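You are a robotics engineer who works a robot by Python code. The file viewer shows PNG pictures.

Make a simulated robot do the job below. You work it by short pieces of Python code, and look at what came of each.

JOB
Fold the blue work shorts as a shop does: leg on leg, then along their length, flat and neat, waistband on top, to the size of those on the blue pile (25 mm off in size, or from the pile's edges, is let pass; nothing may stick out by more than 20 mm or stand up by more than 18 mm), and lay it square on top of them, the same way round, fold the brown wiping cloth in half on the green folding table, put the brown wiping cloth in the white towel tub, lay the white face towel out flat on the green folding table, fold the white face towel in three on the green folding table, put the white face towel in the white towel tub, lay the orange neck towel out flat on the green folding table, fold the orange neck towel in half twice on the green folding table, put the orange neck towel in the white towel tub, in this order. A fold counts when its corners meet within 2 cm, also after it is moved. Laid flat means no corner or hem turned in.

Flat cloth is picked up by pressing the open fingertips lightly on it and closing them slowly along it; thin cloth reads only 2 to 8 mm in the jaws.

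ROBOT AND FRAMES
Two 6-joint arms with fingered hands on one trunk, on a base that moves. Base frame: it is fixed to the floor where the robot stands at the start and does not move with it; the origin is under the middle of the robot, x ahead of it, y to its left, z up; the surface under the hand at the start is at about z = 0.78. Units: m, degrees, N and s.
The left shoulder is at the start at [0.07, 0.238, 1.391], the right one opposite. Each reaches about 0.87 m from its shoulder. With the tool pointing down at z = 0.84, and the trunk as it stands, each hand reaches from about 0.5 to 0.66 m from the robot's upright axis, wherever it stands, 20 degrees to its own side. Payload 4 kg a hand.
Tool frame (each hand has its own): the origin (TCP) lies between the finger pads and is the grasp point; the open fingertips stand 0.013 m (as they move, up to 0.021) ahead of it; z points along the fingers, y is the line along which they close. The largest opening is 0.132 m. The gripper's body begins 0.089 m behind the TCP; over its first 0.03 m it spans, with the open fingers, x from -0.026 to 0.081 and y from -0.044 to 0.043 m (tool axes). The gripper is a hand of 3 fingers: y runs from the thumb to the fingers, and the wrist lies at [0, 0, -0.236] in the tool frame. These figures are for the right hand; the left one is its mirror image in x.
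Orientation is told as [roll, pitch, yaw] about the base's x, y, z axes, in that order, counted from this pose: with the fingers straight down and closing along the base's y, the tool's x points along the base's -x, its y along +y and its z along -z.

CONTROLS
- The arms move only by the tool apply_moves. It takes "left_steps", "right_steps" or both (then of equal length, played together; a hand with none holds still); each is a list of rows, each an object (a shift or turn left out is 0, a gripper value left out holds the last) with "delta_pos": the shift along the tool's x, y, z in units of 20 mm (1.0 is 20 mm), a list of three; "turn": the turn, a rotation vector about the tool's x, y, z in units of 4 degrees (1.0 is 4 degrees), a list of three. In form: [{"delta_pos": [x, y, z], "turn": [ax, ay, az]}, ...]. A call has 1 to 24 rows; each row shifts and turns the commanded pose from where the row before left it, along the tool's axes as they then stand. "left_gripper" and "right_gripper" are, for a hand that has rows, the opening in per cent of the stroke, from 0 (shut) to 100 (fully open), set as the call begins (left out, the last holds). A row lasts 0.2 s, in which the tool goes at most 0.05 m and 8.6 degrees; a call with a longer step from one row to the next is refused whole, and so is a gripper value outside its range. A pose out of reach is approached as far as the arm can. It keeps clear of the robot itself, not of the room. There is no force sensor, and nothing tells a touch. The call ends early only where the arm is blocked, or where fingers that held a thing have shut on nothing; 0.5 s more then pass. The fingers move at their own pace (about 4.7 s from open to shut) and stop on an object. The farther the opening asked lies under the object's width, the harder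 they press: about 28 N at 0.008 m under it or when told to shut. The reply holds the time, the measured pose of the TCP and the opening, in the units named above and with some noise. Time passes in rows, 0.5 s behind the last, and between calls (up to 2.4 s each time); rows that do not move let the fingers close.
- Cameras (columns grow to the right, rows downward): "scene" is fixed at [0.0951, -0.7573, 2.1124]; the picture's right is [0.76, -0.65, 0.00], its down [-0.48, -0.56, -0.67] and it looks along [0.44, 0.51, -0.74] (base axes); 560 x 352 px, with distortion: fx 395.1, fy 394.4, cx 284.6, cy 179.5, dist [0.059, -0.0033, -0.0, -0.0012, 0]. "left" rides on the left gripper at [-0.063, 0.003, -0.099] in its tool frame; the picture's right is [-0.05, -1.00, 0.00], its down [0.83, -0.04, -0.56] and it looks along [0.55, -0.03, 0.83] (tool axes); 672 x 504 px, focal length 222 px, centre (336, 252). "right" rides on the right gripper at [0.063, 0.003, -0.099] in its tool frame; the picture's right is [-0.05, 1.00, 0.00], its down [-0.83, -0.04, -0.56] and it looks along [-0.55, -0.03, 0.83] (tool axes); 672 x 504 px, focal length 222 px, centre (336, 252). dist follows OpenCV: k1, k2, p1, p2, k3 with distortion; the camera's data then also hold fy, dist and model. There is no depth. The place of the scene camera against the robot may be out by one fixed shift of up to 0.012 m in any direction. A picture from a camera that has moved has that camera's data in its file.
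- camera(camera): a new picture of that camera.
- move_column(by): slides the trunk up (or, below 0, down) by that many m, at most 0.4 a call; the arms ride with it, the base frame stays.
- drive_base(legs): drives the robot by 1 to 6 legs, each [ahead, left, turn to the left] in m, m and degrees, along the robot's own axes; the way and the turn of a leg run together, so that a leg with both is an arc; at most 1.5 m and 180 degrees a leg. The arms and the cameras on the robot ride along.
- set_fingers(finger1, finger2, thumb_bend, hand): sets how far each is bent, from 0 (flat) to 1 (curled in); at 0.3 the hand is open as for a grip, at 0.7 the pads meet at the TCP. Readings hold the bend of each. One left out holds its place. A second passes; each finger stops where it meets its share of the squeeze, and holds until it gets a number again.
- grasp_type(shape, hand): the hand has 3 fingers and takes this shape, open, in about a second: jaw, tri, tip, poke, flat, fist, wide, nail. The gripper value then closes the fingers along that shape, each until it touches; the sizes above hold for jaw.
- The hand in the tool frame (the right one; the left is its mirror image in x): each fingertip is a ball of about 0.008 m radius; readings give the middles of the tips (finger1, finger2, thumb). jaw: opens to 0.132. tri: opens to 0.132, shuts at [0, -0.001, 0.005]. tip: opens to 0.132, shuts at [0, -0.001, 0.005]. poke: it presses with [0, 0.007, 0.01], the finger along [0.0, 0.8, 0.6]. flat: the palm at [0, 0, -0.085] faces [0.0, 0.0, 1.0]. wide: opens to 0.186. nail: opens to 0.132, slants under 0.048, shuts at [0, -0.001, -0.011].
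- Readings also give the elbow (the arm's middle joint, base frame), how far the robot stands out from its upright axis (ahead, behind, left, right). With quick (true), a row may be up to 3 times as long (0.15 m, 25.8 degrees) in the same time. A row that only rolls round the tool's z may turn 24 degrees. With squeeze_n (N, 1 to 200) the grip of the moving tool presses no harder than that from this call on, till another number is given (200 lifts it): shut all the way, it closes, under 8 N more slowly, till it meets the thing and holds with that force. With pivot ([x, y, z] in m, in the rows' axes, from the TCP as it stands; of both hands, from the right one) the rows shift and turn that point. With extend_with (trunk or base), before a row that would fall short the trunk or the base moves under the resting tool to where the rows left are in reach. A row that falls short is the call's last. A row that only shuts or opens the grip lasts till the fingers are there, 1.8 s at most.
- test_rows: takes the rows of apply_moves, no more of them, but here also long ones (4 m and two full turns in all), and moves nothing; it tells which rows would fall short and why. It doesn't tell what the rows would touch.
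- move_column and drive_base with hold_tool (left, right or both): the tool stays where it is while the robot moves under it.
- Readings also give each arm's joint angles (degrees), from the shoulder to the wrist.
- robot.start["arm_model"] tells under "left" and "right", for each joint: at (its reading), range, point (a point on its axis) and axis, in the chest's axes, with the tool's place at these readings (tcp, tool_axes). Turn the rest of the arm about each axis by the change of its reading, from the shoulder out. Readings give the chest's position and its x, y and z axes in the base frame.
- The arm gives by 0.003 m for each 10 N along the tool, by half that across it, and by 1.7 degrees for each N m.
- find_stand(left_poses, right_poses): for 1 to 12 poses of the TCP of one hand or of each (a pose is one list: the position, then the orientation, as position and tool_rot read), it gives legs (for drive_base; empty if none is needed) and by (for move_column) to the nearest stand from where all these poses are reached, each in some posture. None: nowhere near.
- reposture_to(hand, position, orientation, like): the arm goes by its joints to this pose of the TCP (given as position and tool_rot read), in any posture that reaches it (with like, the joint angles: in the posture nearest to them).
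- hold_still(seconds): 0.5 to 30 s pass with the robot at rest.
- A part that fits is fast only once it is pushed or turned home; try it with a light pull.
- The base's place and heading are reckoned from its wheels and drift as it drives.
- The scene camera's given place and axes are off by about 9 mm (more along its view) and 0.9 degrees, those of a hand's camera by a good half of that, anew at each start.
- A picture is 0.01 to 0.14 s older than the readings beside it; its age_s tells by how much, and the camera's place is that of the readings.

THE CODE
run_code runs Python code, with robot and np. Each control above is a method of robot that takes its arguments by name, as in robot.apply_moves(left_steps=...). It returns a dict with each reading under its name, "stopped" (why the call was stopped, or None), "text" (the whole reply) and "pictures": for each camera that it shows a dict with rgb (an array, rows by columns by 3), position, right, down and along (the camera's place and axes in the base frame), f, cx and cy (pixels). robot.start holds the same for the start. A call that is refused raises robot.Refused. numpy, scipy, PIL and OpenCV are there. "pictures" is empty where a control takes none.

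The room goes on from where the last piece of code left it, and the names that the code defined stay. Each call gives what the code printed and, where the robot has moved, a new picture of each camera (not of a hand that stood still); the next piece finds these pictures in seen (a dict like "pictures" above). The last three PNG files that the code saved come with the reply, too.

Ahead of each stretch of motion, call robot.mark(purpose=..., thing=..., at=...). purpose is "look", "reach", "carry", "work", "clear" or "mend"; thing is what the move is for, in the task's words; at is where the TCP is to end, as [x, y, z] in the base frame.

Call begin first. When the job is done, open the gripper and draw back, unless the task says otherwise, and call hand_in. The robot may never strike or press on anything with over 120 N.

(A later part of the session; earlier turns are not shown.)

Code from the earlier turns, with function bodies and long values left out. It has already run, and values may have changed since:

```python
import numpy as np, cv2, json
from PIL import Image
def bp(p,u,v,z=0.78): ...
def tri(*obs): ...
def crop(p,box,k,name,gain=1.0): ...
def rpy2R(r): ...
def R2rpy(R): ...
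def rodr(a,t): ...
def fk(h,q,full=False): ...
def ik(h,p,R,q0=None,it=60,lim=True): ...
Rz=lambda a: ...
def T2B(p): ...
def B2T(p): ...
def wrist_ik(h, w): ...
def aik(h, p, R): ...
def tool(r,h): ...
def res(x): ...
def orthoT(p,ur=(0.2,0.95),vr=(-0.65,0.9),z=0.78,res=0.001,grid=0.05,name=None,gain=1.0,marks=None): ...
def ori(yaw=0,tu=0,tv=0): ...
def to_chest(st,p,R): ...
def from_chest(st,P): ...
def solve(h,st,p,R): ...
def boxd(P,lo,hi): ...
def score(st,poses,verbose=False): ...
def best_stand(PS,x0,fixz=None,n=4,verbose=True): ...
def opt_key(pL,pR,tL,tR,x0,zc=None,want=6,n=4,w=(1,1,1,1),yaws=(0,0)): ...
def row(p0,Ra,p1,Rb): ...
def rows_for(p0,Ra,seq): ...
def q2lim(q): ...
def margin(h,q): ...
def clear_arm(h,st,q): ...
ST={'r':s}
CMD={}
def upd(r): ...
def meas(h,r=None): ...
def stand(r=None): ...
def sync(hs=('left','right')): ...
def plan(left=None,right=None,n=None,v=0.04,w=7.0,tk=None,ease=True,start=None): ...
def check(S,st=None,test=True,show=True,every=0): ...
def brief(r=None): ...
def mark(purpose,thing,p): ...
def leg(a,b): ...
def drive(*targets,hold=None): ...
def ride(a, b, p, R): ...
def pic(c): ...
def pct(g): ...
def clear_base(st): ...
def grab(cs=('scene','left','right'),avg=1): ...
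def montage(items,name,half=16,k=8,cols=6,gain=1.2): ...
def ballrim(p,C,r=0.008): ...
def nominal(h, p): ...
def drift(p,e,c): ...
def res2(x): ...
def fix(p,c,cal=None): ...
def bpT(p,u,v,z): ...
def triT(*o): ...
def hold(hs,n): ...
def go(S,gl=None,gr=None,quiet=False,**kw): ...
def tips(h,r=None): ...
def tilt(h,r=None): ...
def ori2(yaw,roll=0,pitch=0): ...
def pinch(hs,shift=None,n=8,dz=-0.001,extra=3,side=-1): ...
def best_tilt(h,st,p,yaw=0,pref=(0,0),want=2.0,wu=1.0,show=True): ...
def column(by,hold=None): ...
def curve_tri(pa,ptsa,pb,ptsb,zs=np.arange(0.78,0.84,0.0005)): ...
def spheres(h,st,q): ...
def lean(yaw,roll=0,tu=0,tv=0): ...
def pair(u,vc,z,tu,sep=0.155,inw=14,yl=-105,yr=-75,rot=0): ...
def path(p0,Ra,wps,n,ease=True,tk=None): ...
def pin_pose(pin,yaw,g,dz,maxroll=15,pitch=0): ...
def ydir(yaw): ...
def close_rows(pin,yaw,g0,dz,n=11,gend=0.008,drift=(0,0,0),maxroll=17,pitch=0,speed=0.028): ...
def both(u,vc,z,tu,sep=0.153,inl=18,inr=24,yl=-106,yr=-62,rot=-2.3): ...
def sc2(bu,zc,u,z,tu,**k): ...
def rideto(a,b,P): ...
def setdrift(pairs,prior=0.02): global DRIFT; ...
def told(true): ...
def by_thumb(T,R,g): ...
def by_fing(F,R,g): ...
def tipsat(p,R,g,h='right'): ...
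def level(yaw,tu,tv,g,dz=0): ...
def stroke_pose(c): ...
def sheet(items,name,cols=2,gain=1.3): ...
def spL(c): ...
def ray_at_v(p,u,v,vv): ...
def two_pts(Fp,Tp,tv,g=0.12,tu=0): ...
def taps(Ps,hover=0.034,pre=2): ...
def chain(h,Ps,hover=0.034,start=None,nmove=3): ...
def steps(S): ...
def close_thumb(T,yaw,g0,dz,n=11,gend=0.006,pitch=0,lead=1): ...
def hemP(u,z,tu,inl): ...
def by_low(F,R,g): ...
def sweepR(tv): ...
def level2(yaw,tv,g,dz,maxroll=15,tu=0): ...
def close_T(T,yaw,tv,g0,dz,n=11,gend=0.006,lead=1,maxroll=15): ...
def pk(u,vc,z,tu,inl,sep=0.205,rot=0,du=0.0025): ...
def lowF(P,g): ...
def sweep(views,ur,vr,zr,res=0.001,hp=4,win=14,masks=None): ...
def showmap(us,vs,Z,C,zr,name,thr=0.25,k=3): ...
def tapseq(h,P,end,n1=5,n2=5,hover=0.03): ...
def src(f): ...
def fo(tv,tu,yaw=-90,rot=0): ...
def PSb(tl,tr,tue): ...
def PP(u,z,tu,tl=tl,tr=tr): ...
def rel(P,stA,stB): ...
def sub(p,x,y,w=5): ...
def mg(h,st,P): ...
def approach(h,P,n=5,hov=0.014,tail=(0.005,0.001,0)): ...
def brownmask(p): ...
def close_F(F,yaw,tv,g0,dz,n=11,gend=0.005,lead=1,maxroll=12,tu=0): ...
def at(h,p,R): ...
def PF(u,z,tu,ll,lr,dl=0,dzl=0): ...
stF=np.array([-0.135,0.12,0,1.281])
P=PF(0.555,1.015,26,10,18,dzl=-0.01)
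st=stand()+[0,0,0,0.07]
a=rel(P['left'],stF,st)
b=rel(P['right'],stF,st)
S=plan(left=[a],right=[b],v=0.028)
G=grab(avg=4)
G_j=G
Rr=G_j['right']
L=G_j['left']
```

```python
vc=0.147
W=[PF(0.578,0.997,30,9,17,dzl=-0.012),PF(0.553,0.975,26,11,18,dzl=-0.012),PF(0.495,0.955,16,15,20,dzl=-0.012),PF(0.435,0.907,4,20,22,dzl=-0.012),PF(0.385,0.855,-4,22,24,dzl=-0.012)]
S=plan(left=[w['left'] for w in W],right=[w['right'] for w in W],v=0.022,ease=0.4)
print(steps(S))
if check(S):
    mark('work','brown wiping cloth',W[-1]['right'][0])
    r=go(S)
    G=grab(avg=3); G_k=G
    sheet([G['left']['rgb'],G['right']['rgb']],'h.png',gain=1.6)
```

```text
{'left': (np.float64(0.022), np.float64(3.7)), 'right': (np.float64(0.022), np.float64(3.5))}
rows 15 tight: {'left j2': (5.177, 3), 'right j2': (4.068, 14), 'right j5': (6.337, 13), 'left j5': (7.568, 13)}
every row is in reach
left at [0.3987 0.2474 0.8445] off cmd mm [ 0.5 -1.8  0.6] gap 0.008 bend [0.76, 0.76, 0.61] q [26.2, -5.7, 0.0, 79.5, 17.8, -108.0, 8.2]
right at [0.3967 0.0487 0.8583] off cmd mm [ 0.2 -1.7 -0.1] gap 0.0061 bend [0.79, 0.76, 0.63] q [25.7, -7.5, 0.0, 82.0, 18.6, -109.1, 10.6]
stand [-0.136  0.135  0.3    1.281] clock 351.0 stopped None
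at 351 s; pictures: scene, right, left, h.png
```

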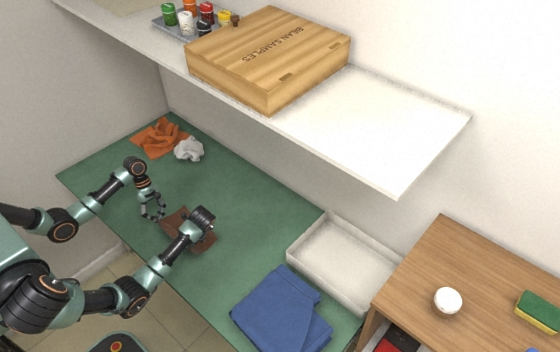

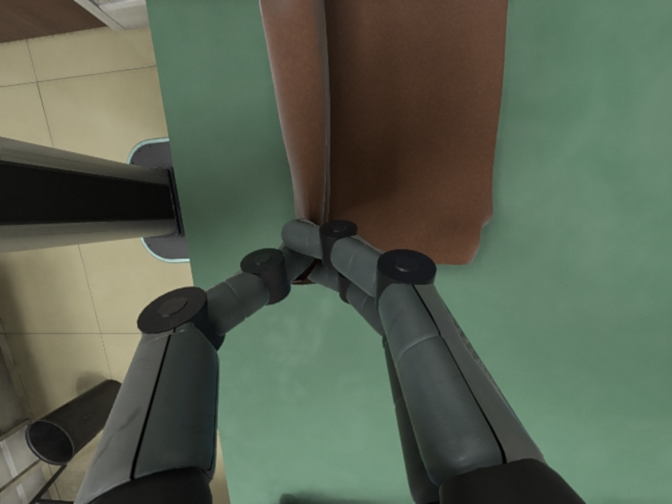

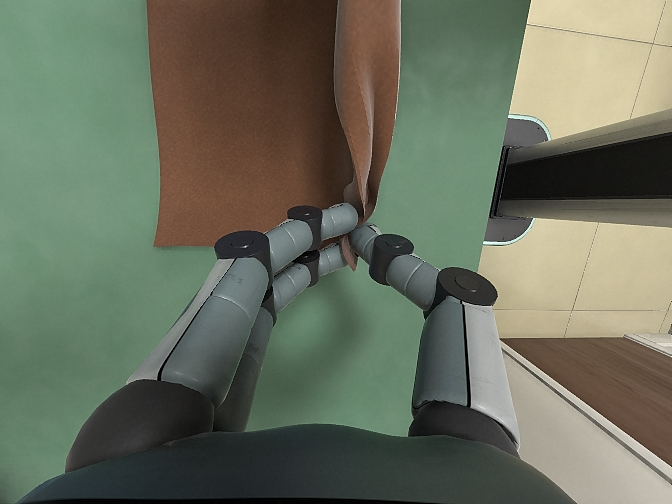

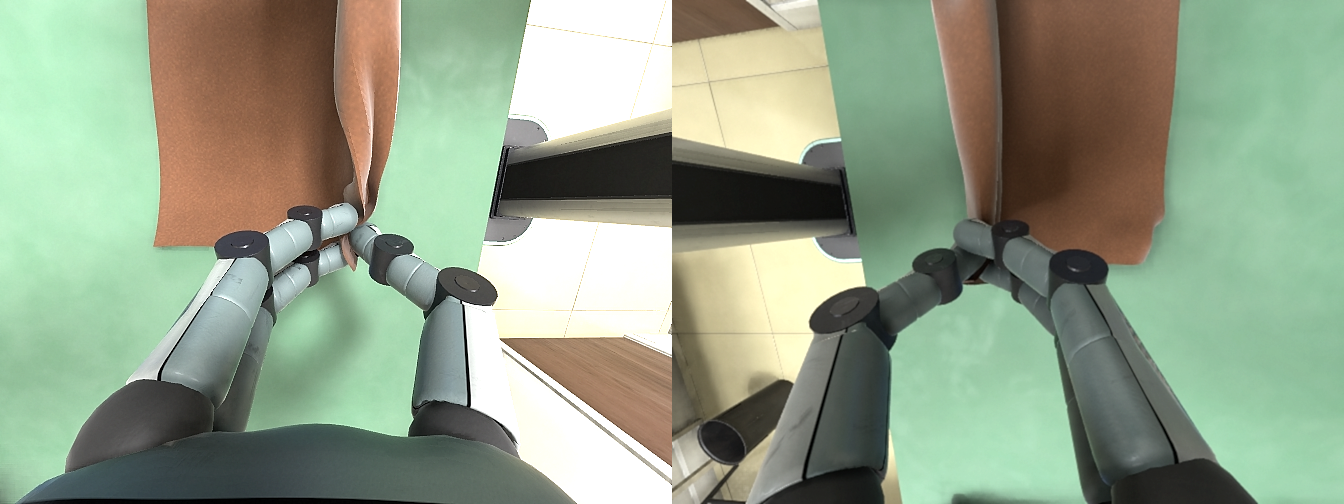

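```python
Rr=G_k['right'];L=G_k['left']
crop(Rr,(400,150,540,290),7,'c1.png',1.8)
orthoT(Rr,(0.34,0.58),(-0.02,0.30),0.783,0.0004,0.02,'c2.png',1.7)
orthoT(L,(0.34,0.58),(-0.02,0.30),0.783,0.0004,0.02,'c3.png',1.7)
print(bpT(L,*sub(L,154,246),0.783))
```

```text
[0.53001397 0.26781588 0.783     ]
at 351 s; pictures: c1.png, c2.png, c3.png
```

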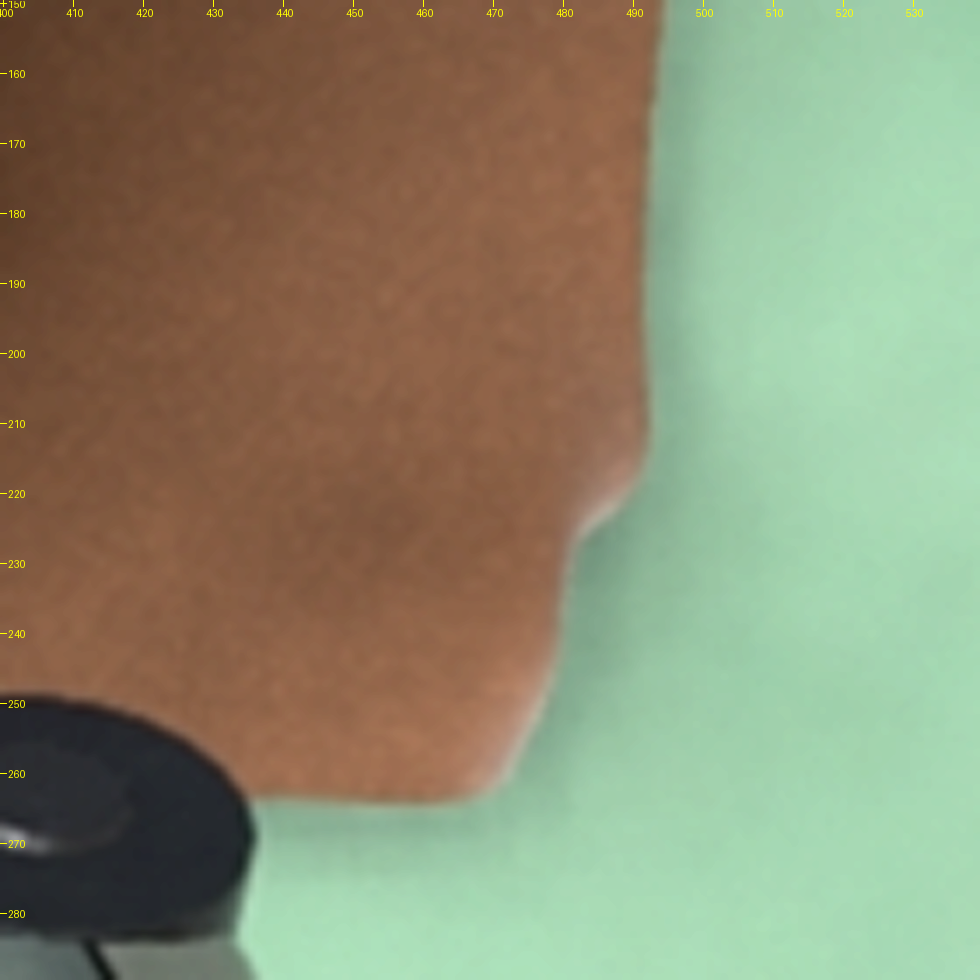

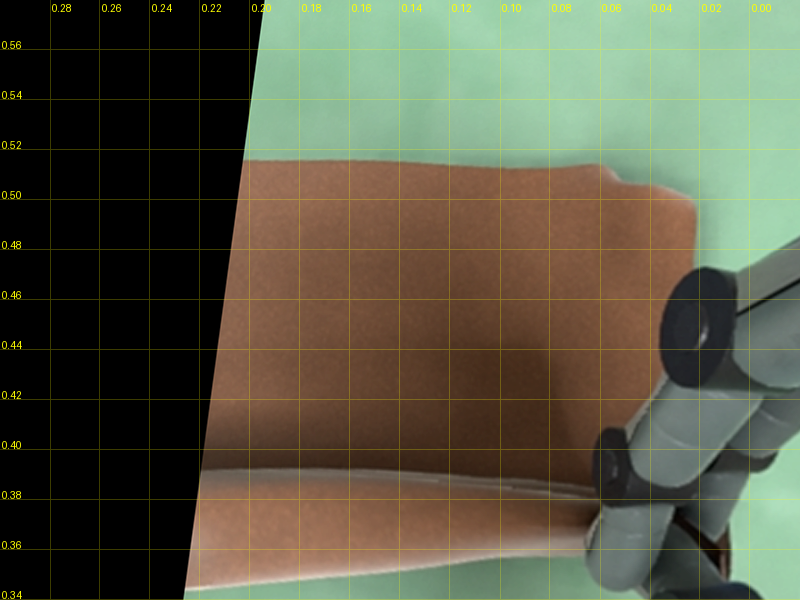

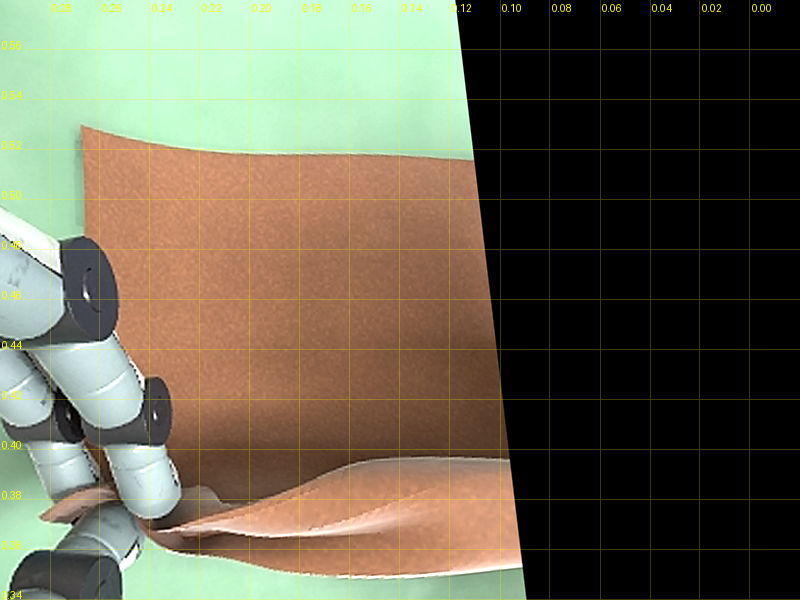

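```python
mark('mend','brown wiping cloth',CMD['right'][0]+[-0.06,0,0])
st=stand()
r=drive([st[0]-0.06,st[1],st[2]])
G=grab(avg=3); G_l=G
Rr=G['right'];L=G['left']
orthoT(Rr,(0.28,0.52),(-0.02,0.30),0.783,0.0004,0.02,'c2.png',1.7)
orthoT(L,(0.28,0.52),(-0.02,0.30),0.783,0.0004,0.02,'c3.png',1.7)
```

```text
legs [[-0.06, 0.0, 0.0]] took 1.6
left at [0.3384 0.2484 0.8451] off cmd mm [0. 0. 0.] gap 0.008 bend [0.76, 0.76, 0.61] q [26.2, -5.7, 0.0, 79.5, 17.9, -108.0, 8.2]
right at [0.3367 0.0495 0.8585] off cmd mm [0. 0. 0.] gap 0.0061 bend [0.79, 0.76, 0.63] q [25.7, -7.5, 0.0, 81.9, 18.6, -109.0, 10.6]
stand [-0.196  0.135  0.3    1.281] clock 352.6 stopped None
at 353 s; pictures: scene, right, left, c2.png, c3.png
```

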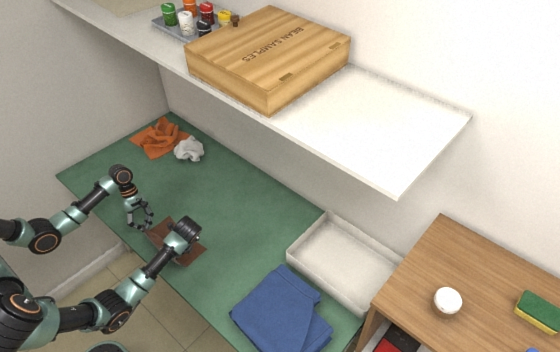

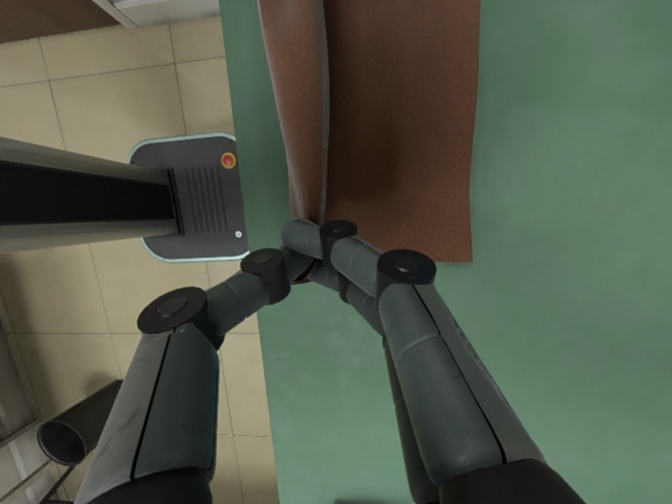

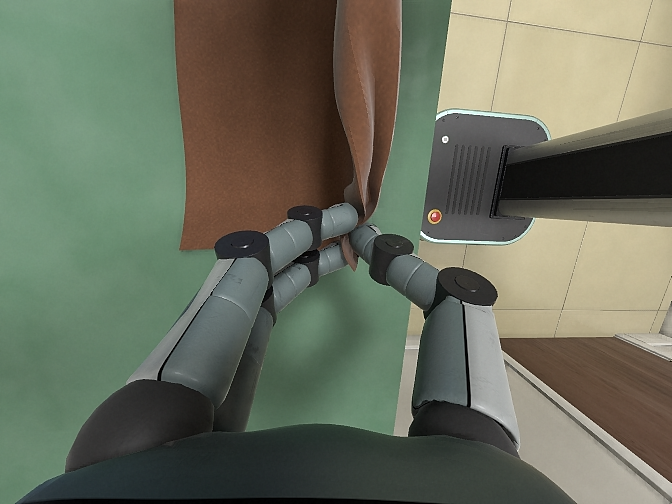

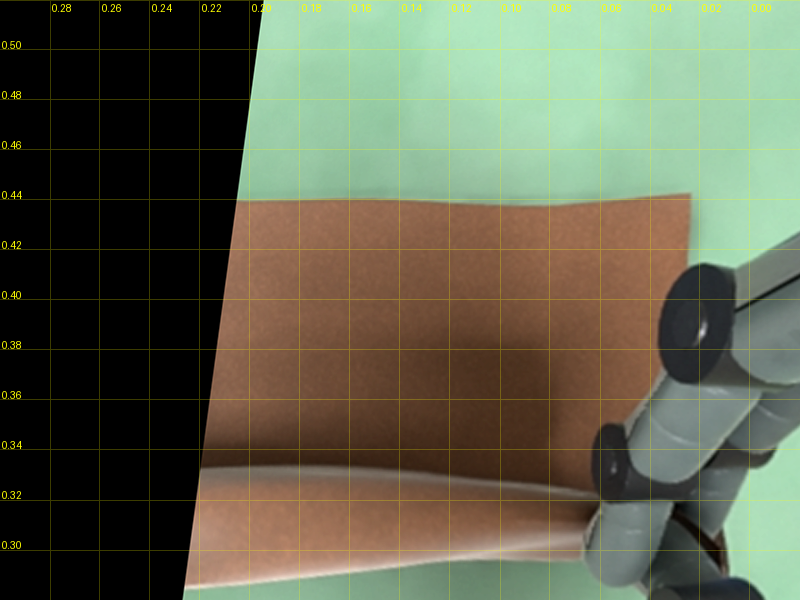

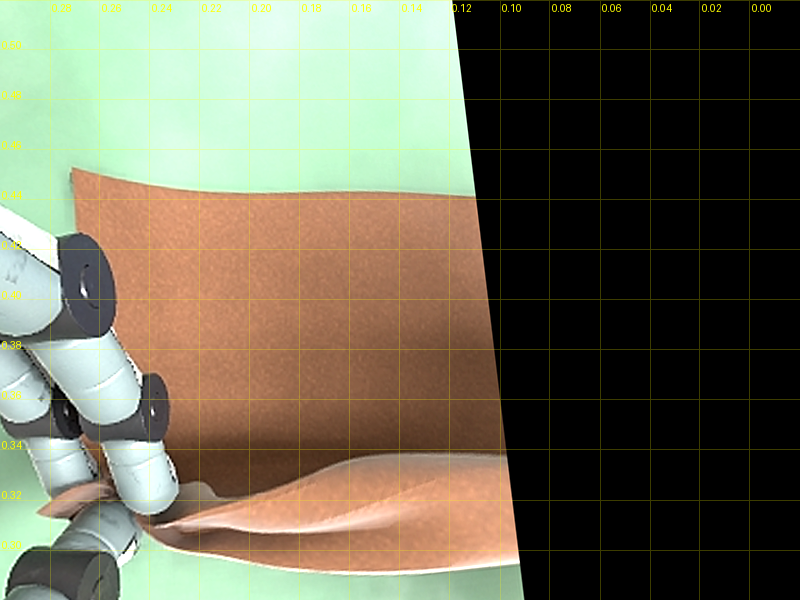

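```python
from scipy.optimize import brentq
def nomtips(g): return np.array([[0.012,g/2+0.0075,0.005],[-0.012,g/2+0.0075,0.005],[0,-(g/2+0.0085),0.004]])
def acttips(h):
    t=np.array(ST['r'][h+'_fingertips']); 
    return t if t[0,0]>t[1,0] else t[[1,0,2]]
def pin_thumb(T,yaw,tv,tt,dz=0,maxroll=14,tu=0):
    """thumb at T, lowest finger dz higher than it, for tool-frame tips tt"""
    def f(roll):
        w=tt@lean(yaw,roll,tu,tv).T; return w[:2,2].min()-w[2,2]-dz
    roll=-maxroll if f(-maxroll)>0 else maxroll if f(maxroll)<0 else brentq(f,-maxroll,maxroll)
    R=lean(yaw,roll,tu,tv); return np.asarray(T,float)-R@tt[2],R
def open_rows(h,T,yaw,tv,g1,dz=0,lead=1,maxroll=14,n=None):
    a=acttips(h); g0=ST['r'][h+'_finger_gap']; out=[]
    n=n or int(np.ceil((g1-g0)/0.0056))+lead
    for i in range(n):
        g=min(g1,g0+0.0056*max(0,i+1-lead+0.5)); k=min(1,(g-g0)/max(1e-4,0.03-g0))
        tt=a+(nomtips(0.03)-a)*k if g<0.03 else nomtips(g)
        out.append(pin_thumb(T,yaw,tv,tt,dz,maxroll))
    return out
print(acttips('left'),acttips('right'))
TL=[0.370,0.2505,0.7925]; TR=[0.373,0.051,0.7925]
lL=pin_thumb(TL,-90,-4,acttips('left'),0,10); lR=pin_thumb(TR,-90,15,acttips('right'),0,10)
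for h,P in (('left',lL),('right',lR)): print(h,(P[0]+acttips(h)@P[1].T).round(4).tolist(),mg(h,stand(),P))
oL=open_rows('left',TL,-90,-4,0.06,0,maxroll=10); oR=open_rows('right',TR,-90,15,0.05,0,maxroll=10)
print(mg('left',stand(),oL[-1]),mg('right',stand(),oR[-1]))
S=plan(left=[(lL[0]+[-0.012,0,0.022],fo(-10,0)),(lL[0]+[0,0,0.008],lL[1])],right=[(lR[0]+[-0.012,0,0.024],fo(18,0)),(lR[0]+[0,0,0.008],lR[1])],v=0.012)
for h,P in (('left',lL),('right',lR)): S[h]+=[(P[0]+[0,0,0.002],P[1]),P]
print(steps(S)); check(S)
```

```text
[[ 0.0132 -0.0052  0.0013]
 [-0.0125 -0.0065  0.0021]
 [ 0.0002 -0.0193  0.0016]] [[ 0.0123 -0.0132 -0.002 ]
 [-0.0123 -0.0061  0.0017]
 [ 0.0001 -0.0147  0.0015]]
left [[0.3841, 0.2635, 0.7925], [0.3828, 0.2378, 0.7934], [0.37, 0.2505, 0.7925]] ([1.0, 48.0, 23.0], 0.139)
right [[0.3739, 0.0618, 0.7992], [0.3815, 0.0387, 0.7905], [0.373, 0.051, 0.7925]] ([-1.0, 59.0, 29.0], 0.133)
([3.0, 39.0, 25.0], 0.142) ([4.0, 45.0, 27.0], 0.137)
{'left': (np.float64(0.009), np.float64(2.5)), 'right': (np.float64(0.011), np.float64(3.3))}
rows 12 tight: {'left j2': (0.744, 9), 'left j5': (8.022, 0), 'right j2': (-0.898, 9), 'right j5': (7.545, 0)}
every row is in reach
at 353 s; pictures: scene
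```

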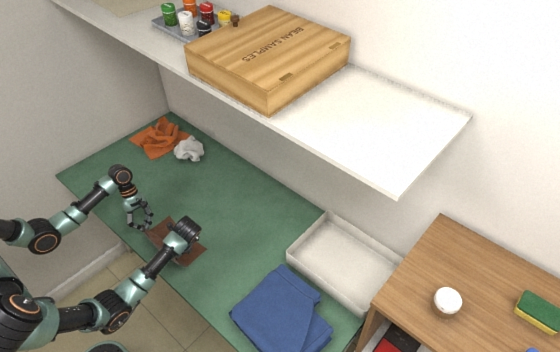

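```python
lL=pin_thumb(TL,-90,-7,acttips('left'),0,6); lR=pin_thumb([0.373,0.051,0.7935],-90,19,acttips('right'),0,6)
S=plan(left=[(lL[0]+[-0.012,0,0.022],fo(-11,0)),(lL[0]+[0,0,0.008],lL[1])],right=[(lR[0]+[-0.012,0,0.024],fo(21,0)),(lR[0]+[0,0,0.008],lR[1])],v=0.012)
for h,P in (('left',lL),('right',lR)): S[h]+=[(P[0]+[0,0,0.002],P[1]),P]
print(steps(S))
if check(S):
    mark('work','brown wiping cloth',lR[0])
    r=go(S); print(tips('left'),tips('right'))
    G=grab(('left','right'),avg=2)
    sheet([cv2.resize(G[h]['rgb'][100:330,186:486],None,fx=2.5,fy=2.5,interpolation=cv2.INTER_CUBIC) for h in ('left','right')],'h.png',gain=1.8)
```

```text
{'left': (np.float64(0.01), np.float64(2.6)), 'right': (np.float64(0.012), np.float64(2.3))}
rows 11 tight: {'left j2': (0.843, 8), 'left j5': (8.134, 0), 'right j2': (2.846, 8), 'right j5': (7.654, 0)}
every row is in reach
left at [0.3896 0.2501 0.7975] off cmd mm [ 0.5 -0.6  1.6] gap 0.008 bend [0.76, 0.76, 0.61] q [28.7, -12.1, 0.0, 68.3, -4.0, -91.6, 5.0]
right at [0.3875 0.0498 0.7971] off cmd mm [ 0.1 -0.1  0.8] gap 0.0061 bend [0.79, 0.76, 0.63] q [26.8, -9.0, 0.0, 70.0, 10.4, -89.5, 5.7]
stand [-0.195  0.135  0.3    1.281] clock 355.4 stopped None
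[[0.3833 0.2373 0.7964]
 [0.3845 0.263  0.7941]
 [0.3705 0.2498 0.7942]] [[0.3742 0.0613 0.8017]
 [0.3816 0.039  0.7909]
 [0.3731 0.051  0.7943]]
at 355 s; pictures: scene, right, left, h.png
```

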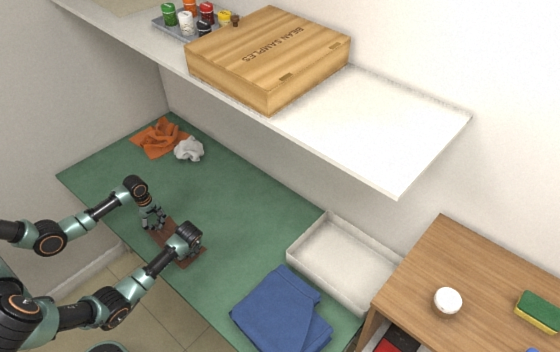

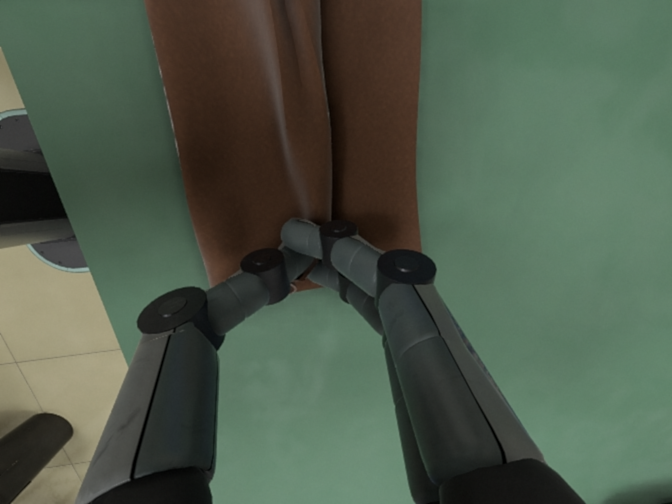

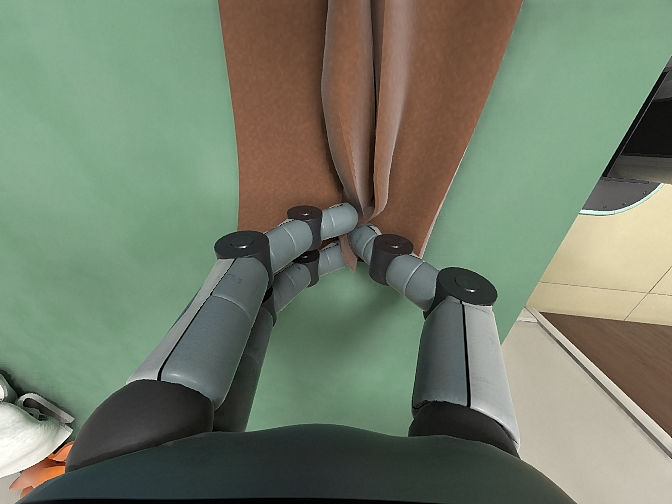

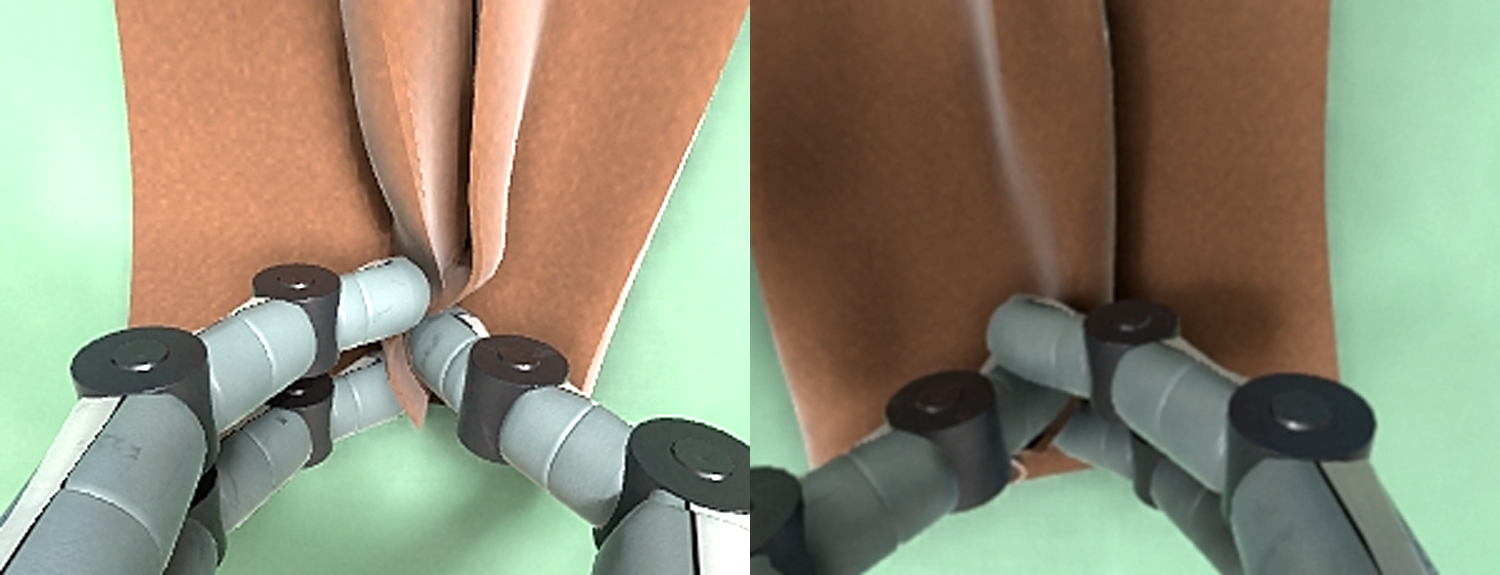

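```python
oL=open_rows('left',[0.370,0.2505,0.7925],-90,-5,0.06,-0.0005,maxroll=8,n=11); oR=open_rows('right',[0.373,0.051,0.7928],-90,17,0.05,-0.001,maxroll=8,n=11)
S={'left':oL,'right':oR}; print(steps(S))
if check(S):
    r=go(S,gl=pct(0.06),gr=pct(0.05)); print(tips('left'),tips('right'))
    G=grab(avg=3)
    sheet([cv2.resize(G[h]['rgb'][60:330,186:486],None,fx=2.5,fy=2.5,interpolation=cv2.INTER_CUBIC) for h in ('left','right')],'h.png',gain=1.8)
```

```text
{'left': (np.float64(0.003), np.float64(4.2)), 'right': (np.float64(0.003), np.float64(2.8))}
rows 11 tight: {'left j2': (1.82, 0), 'right j2': (1.147, 0)}
every row is in reach
left at [0.4086 0.2507 0.7968] off cmd mm [ 0.2 -0.2 -0.5] gap 0.0602 bend [0.52, 0.52, 0.52] q [36.9, -11.6, 0.0, 55.5, -4.3, -90.8, 6.5]
right at [0.4065 0.0492 0.798 ] off cmd mm [ 0.3 -0.1 -0.4] gap 0.0509 bend [0.55, 0.55, 0.54] q [33.3, -9.0, 0.0, 60.5, 9.1, -89.1, 5.9]
stand [-0.194  0.135  0.3    1.281] clock 358.8 stopped None
[[0.4467 0.2385 0.7943]
 [0.4452 0.2625 0.791 ]
 [0.369  0.2497 0.792 ]] [[0.4396 0.0612 0.7983]
 [0.44   0.0388 0.7905]
 [0.3717 0.0509 0.7918]]
at 359 s; pictures: scene, right, left, h.png
```

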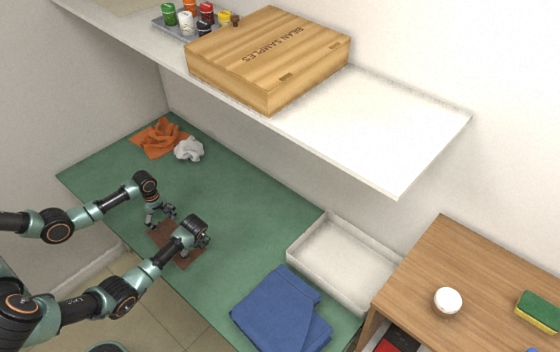

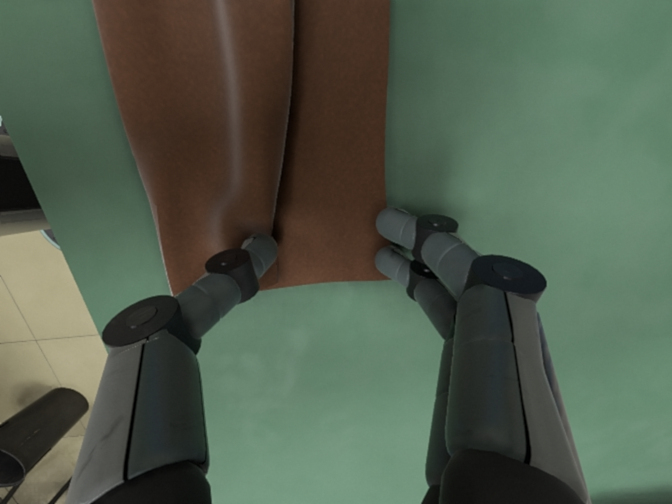

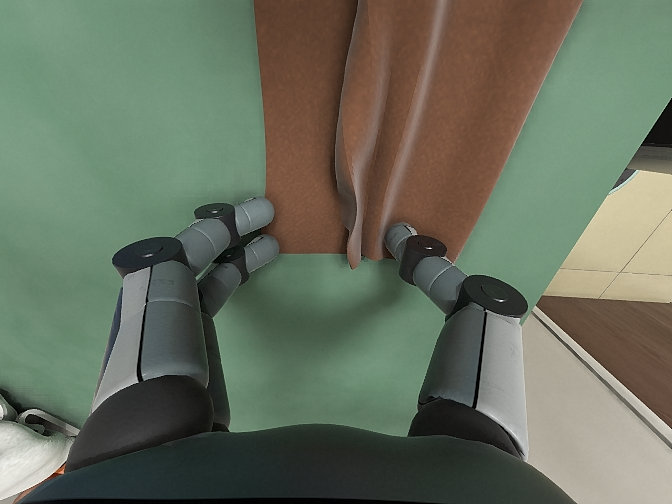

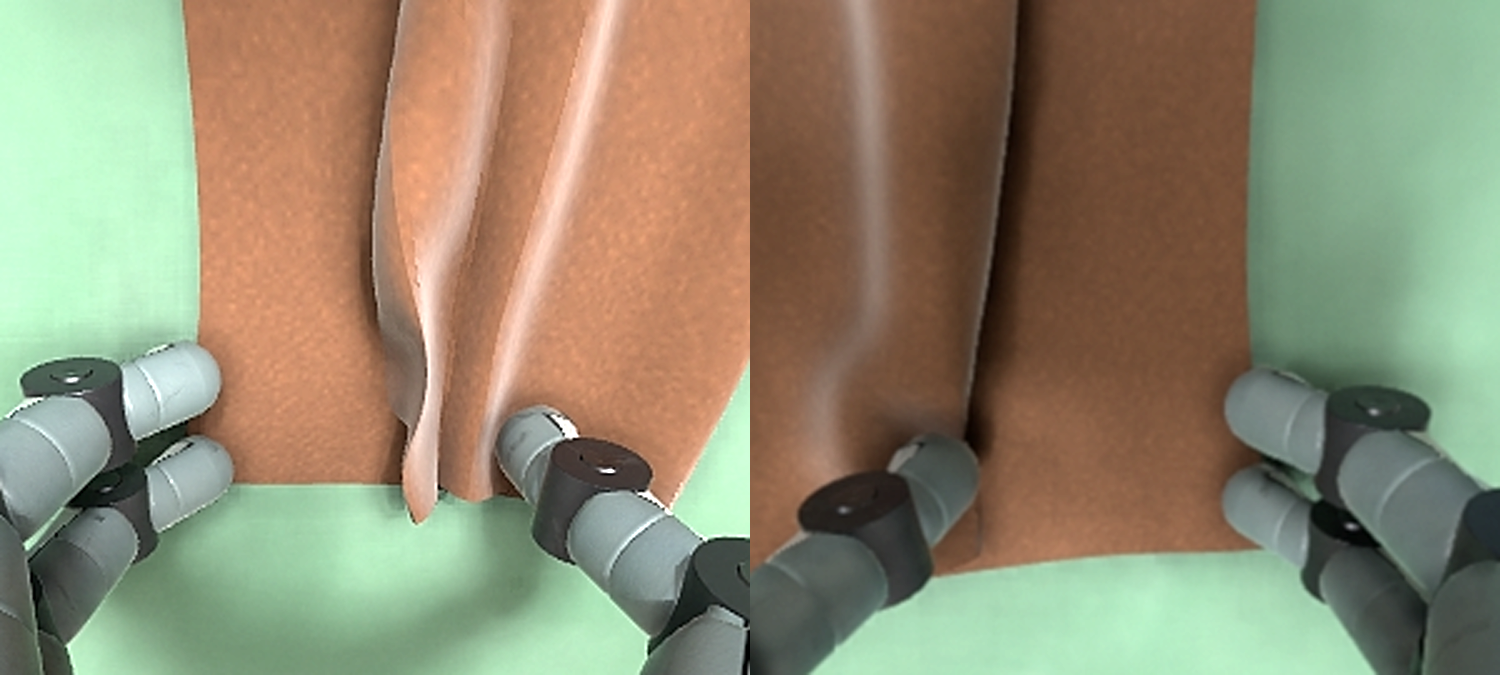

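```python
G_m=grab(avg=8); Rr=G_m['right'];L=G_m['left']
crop(Rr,(140,120,340,320),5,'c1.png',2.0)
crop(L,(300,100,480,290),5,'c2.png',1.7)
a=orthoT(Rr,(0.29,0.47),(0.0,0.29),0.785,0.0003,0.02,'t1.png',1.9)
b=orthoT(L,(0.29,0.47),(0.0,0.29),0.785,0.0003,0.02,'t2.png',1.6)
A=np.array(Image.open('t1.png'));B=np.array(Image.open('t2.png')); Image.fromarray(np.vstack([A,B])).save('c3.png')
print(B2T(L['position']),B2T(Rr['position']))
```

```text
[0.40733514 0.19936649 0.90545468] [0.40741755 0.08191777 0.9075041 ]
at 359 s; pictures: t1.png, t2.png, c3.png
```

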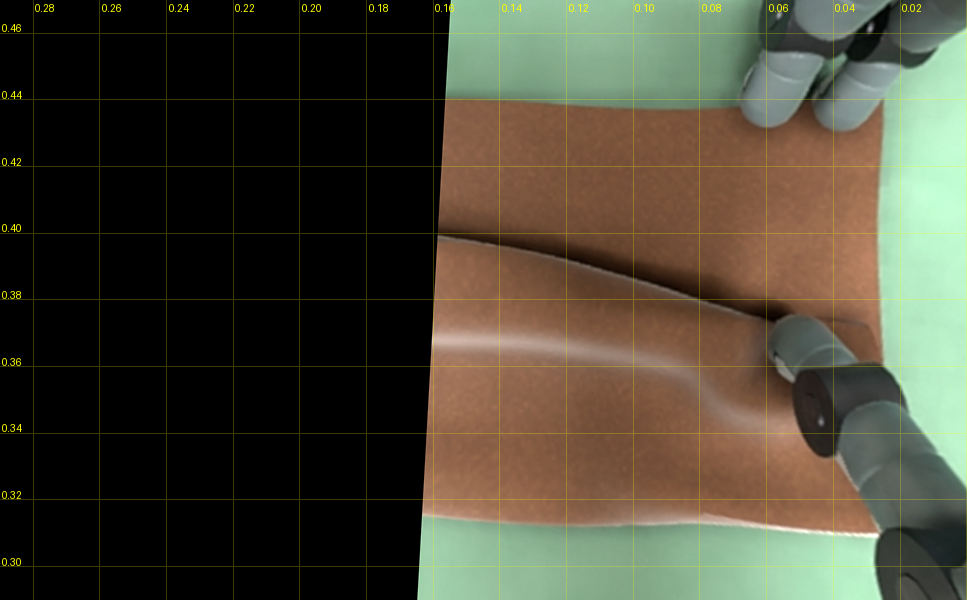

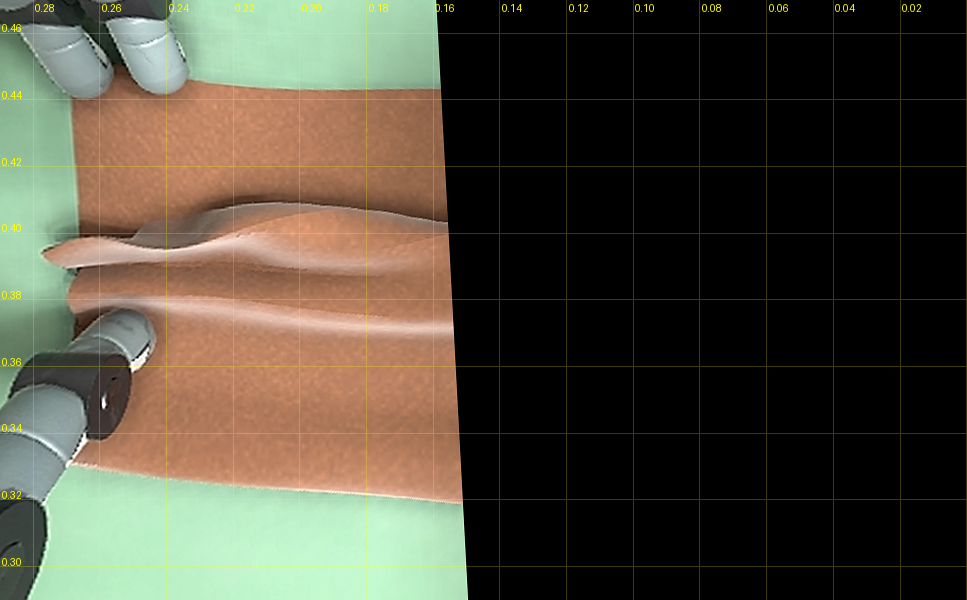

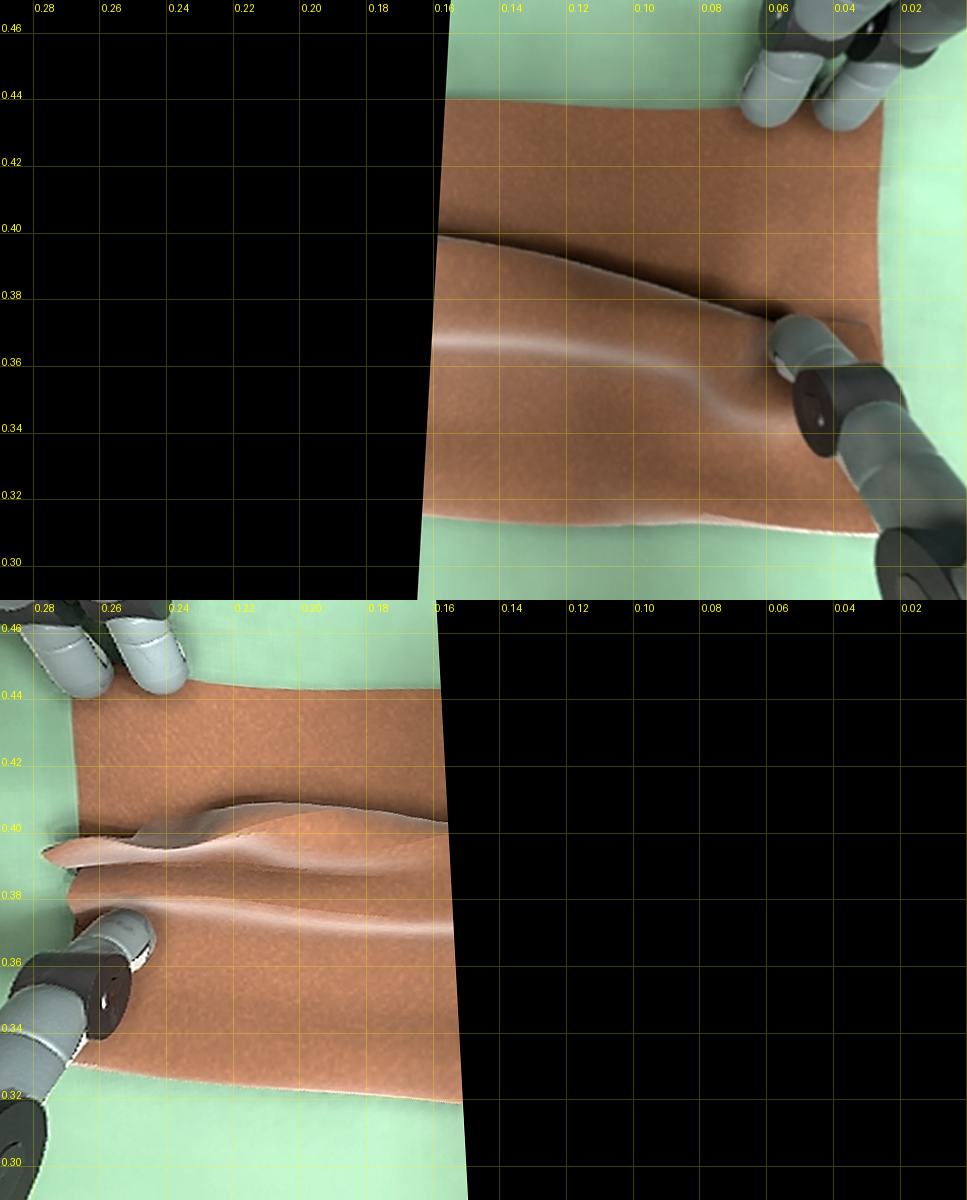

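```python
def pin_fing(F,yaw,tv,tt,dz=0,maxroll=25,tu=0):
    """lowest finger at F, thumb dz higher than it"""
    p,R=pin_thumb([0,0,0],yaw,tv,tt,-dz,maxroll,tu); w=p+tt@R.T
    return p+np.asarray(F,float)-w[:2][w[:2,2].argmin()],R
g=0.034; tt=nomtips(g)
P=pin_thumb([0.3415,0.250,0.7905],-90,-10,tt,-0.0005)
print((P[0]+tt@P[1].T).round(4),mg('left',stand(),P))
p,R=P
rowsL=path(*CMD['left'],[(CMD['left'][0]+[-0.002,0,0.022],CMD['left'][1]),(p+[0.026,0,0.026],R)],6,True,None)
rowsL+=[(p+[0.022,0,0.017],R),(p+[0.016,0,0.011],R),(p+[0.010,0,0.007],R),(p+[0.004,0,0.004],R),(p+[0.001,0,0.0015],R),(p,R)]
PRr=pin_fing([0.435,0.039,0.7895],-90,19,nomtips(0.05),0.018)
rowsR=path(*CMD['right'],[PRr],5,True,None); rowsR+=[rowsR[-1]]*(len(rowsL)-5)
S={'left':rowsL,'right':rowsR}; print(steps(S),mg('right',stand(),PRr)); check(S)
```

```text
[[0.3915 0.2621 0.79  ]
 [0.3915 0.2385 0.7942]
 [0.3415 0.25   0.7905]] ([1.0, 58.0, 20.0], 0.138)
{'left': (np.float64(0.01), np.float64(2.1)), 'right': (np.float64(0.002), np.float64(4.2))} ([13.0, 3.0, 29.0], 0.136)
rows 12 tight: {'left j2': (0.869, 11), 'right j2': (5.973, 0), 'right j3': (3.254, 4)}
every row is in reach
at 359 s; pictures: scene
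```

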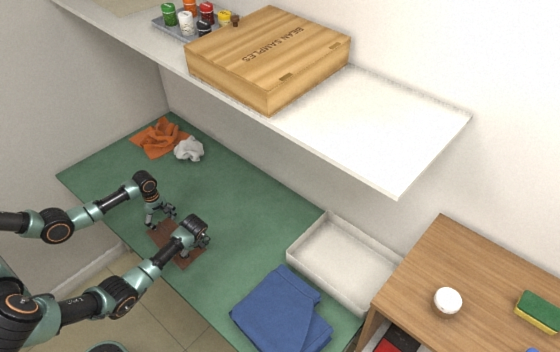

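```python
TLp=[0.3415,0.247,0.7905]
P=pin_thumb(TLp,-90,-11,tt,-0.0005); p,R=P
rowsL=path(*CMD['left'],[(CMD['left'][0]+[-0.002,0,0.022],CMD['left'][1]),(p+[0.026,0,0.026],R)],6,True,None)
rowsL+=[(p+[0.022,0,0.017],R),(p+[0.016,0,0.011],R),(p+[0.010,0,0.007],R),(p+[0.004,0,0.004],R),(p+[0.001,0,0.0015],R),(p,R)]
PRr=pin_fing([0.435,0.039,0.7895],-90,19,nomtips(0.05),0.014)
rowsR=path(*CMD['right'],[PRr],5,True,None); rowsR+=[rowsR[-1]]*(len(rowsL)-5)
S={'left':rowsL,'right':rowsR}
def view2(G,box=(186,60,486,330),k=2.5,gain=1.8,name='h.png'):
    sheet([cv2.resize(G[h]['rgb'][box[1]:box[3],box[0]:box[2]],None,fx=k,fy=k,interpolation=cv2.INTER_CUBIC) for h in ('left','right')],name,gain=gain)
if check(S):
    mark('mend','brown wiping cloth',p)
    r=go(S,gl=pct(g)); print(tips('left'),tips('right'))
    G=grab(('left','right'),avg=4); view2(G,(156,60,456,330))
```

```text
rows 12 tight: {'left j2': (0.907, 11), 'right j2': (5.764, 0)}
every row is in reach
left at [0.3677 0.2478 0.7973] off cmd mm [ 1.  -0.2  1.5] gap 0.0339 bend [0.6, 0.6, 0.6] q [25.5, -11.0, 0.0, 73.3, 0.9, -95.0, 4.3]
right at [0.4039 0.046  0.8022] off cmd mm [ 0.3 -1.2 -0.4] gap 0.0493 bend [0.55, 0.56, 0.55] q [45.7, -6.6, 0.0, 39.5, 15.1, -92.0, 3.4]
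stand [-0.195  0.135  0.3    1.281] clock 361.7 stopped None
[[0.3929 0.2352 0.7953]
 [0.3934 0.2587 0.7917]
 [0.3432 0.2473 0.7918]] [[0.4356 0.0603 0.7968]
 [0.4343 0.0379 0.7894]
 [0.3702 0.0454 0.8033]]
at 362 s; pictures: scene, right, left, h.png
```

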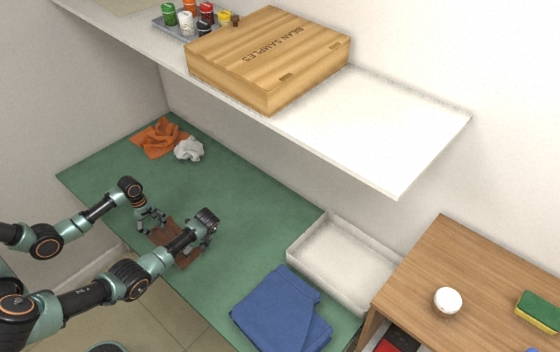

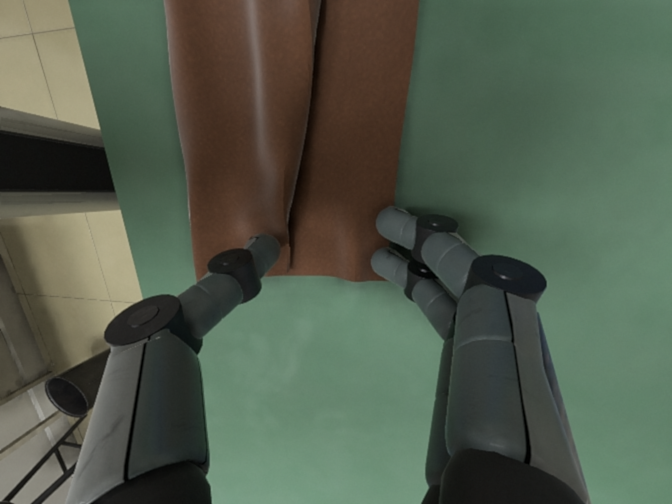

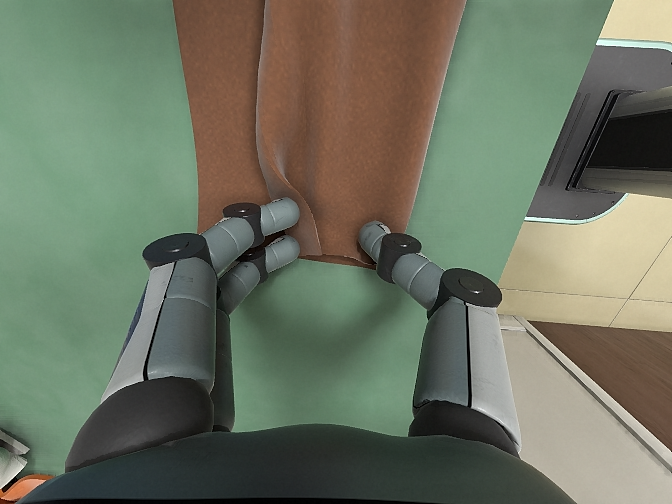

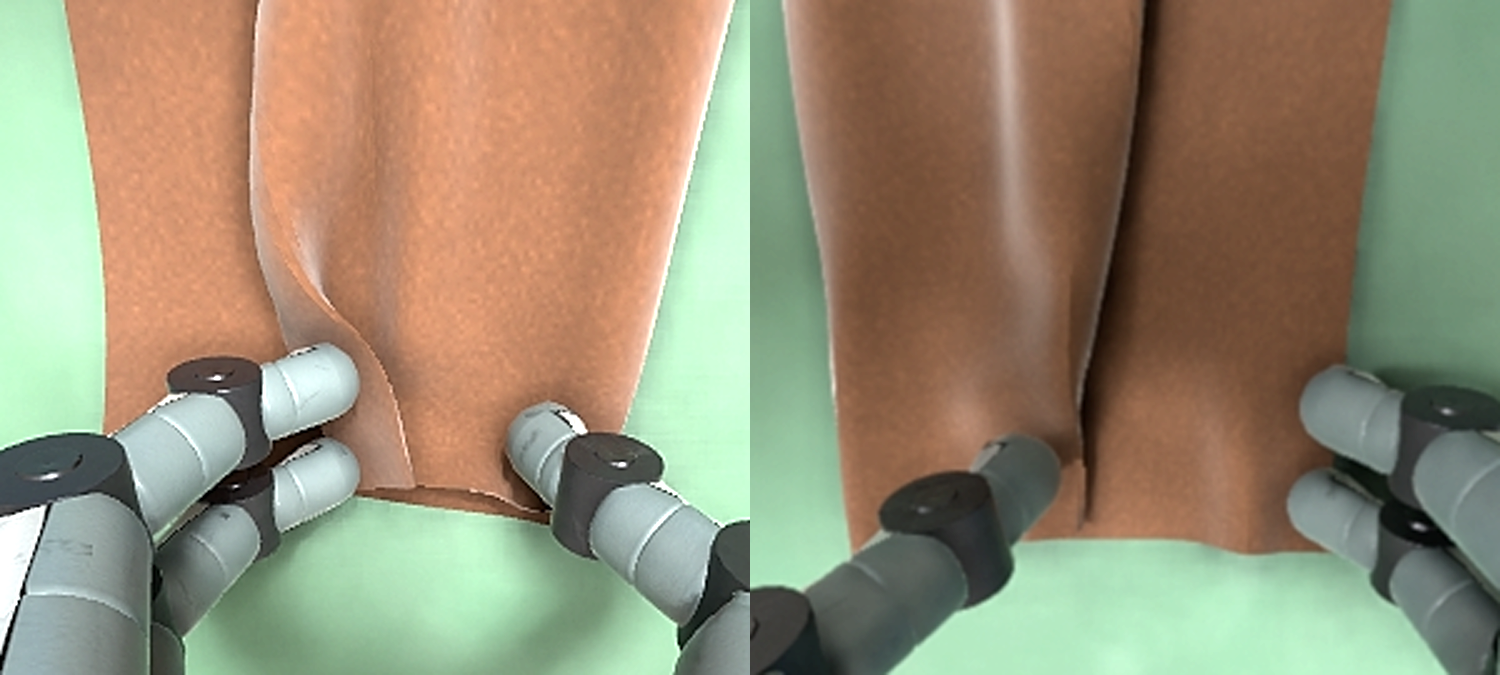

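```python
rows=[]
g0,g1=0.034,0.082; n=10
for i in range(n):
    gi=min(g1,g0+0.0056*(i+0.5)); tv=-11+5*min(1,(i+1)/6)
    rows.append(pin_thumb([0.3415,0.247+0.002*min(1,(i+1)/6),0.7903],-90+3*(i+1)/n,tv,nomtips(gi),-0.0015))
S={'left':rows}; print(steps(S),(rows[-1][0]+nomtips(g1)@rows[-1][1].T).round(4))
if check(S):
    r=go(S,gl=pct(g1)); print(tips('left'),tips('right'))
    G=grab(('left','right'),avg=4); view2(G,(156,20,486,330),k=2.2)
```

```text
{'left': (np.float64(0.003), np.float64(1.7))} [[0.4387 0.266  0.7888]
 [0.44   0.2422 0.7913]
 [0.3415 0.249  0.7903]]
rows 10 tight: {'left j2': (1.381, 0)}
every row is in reach
left at [0.3916 0.251  0.7961] off cmd mm [ 0.7 -1.   1.4] gap 0.049 bend [0.56, 0.56, 0.55] q [33.2, -11.6, 0.0, 61.2, -3.7, -93.3, 8.2]
right at [0.4029 0.0458 0.8031] off cmd mm [-0.7 -1.4  0.5] gap 0.0493 bend [0.55, 0.56, 0.55] q [45.6, -6.6, 0.0, 39.7, 15.1, -92.2, 3.5]
stand [-0.196  0.135  0.3    1.281] clock 364.2 stopped None
[[0.423  0.2401 0.7925]
 [0.4225 0.264  0.7907]
 [0.3576 0.2491 0.791 ]] [[0.4347 0.0602 0.7977]
 [0.4339 0.0376 0.7899]
 [0.3693 0.0452 0.8043]]
at 364 s; pictures: scene, left, h.png
```

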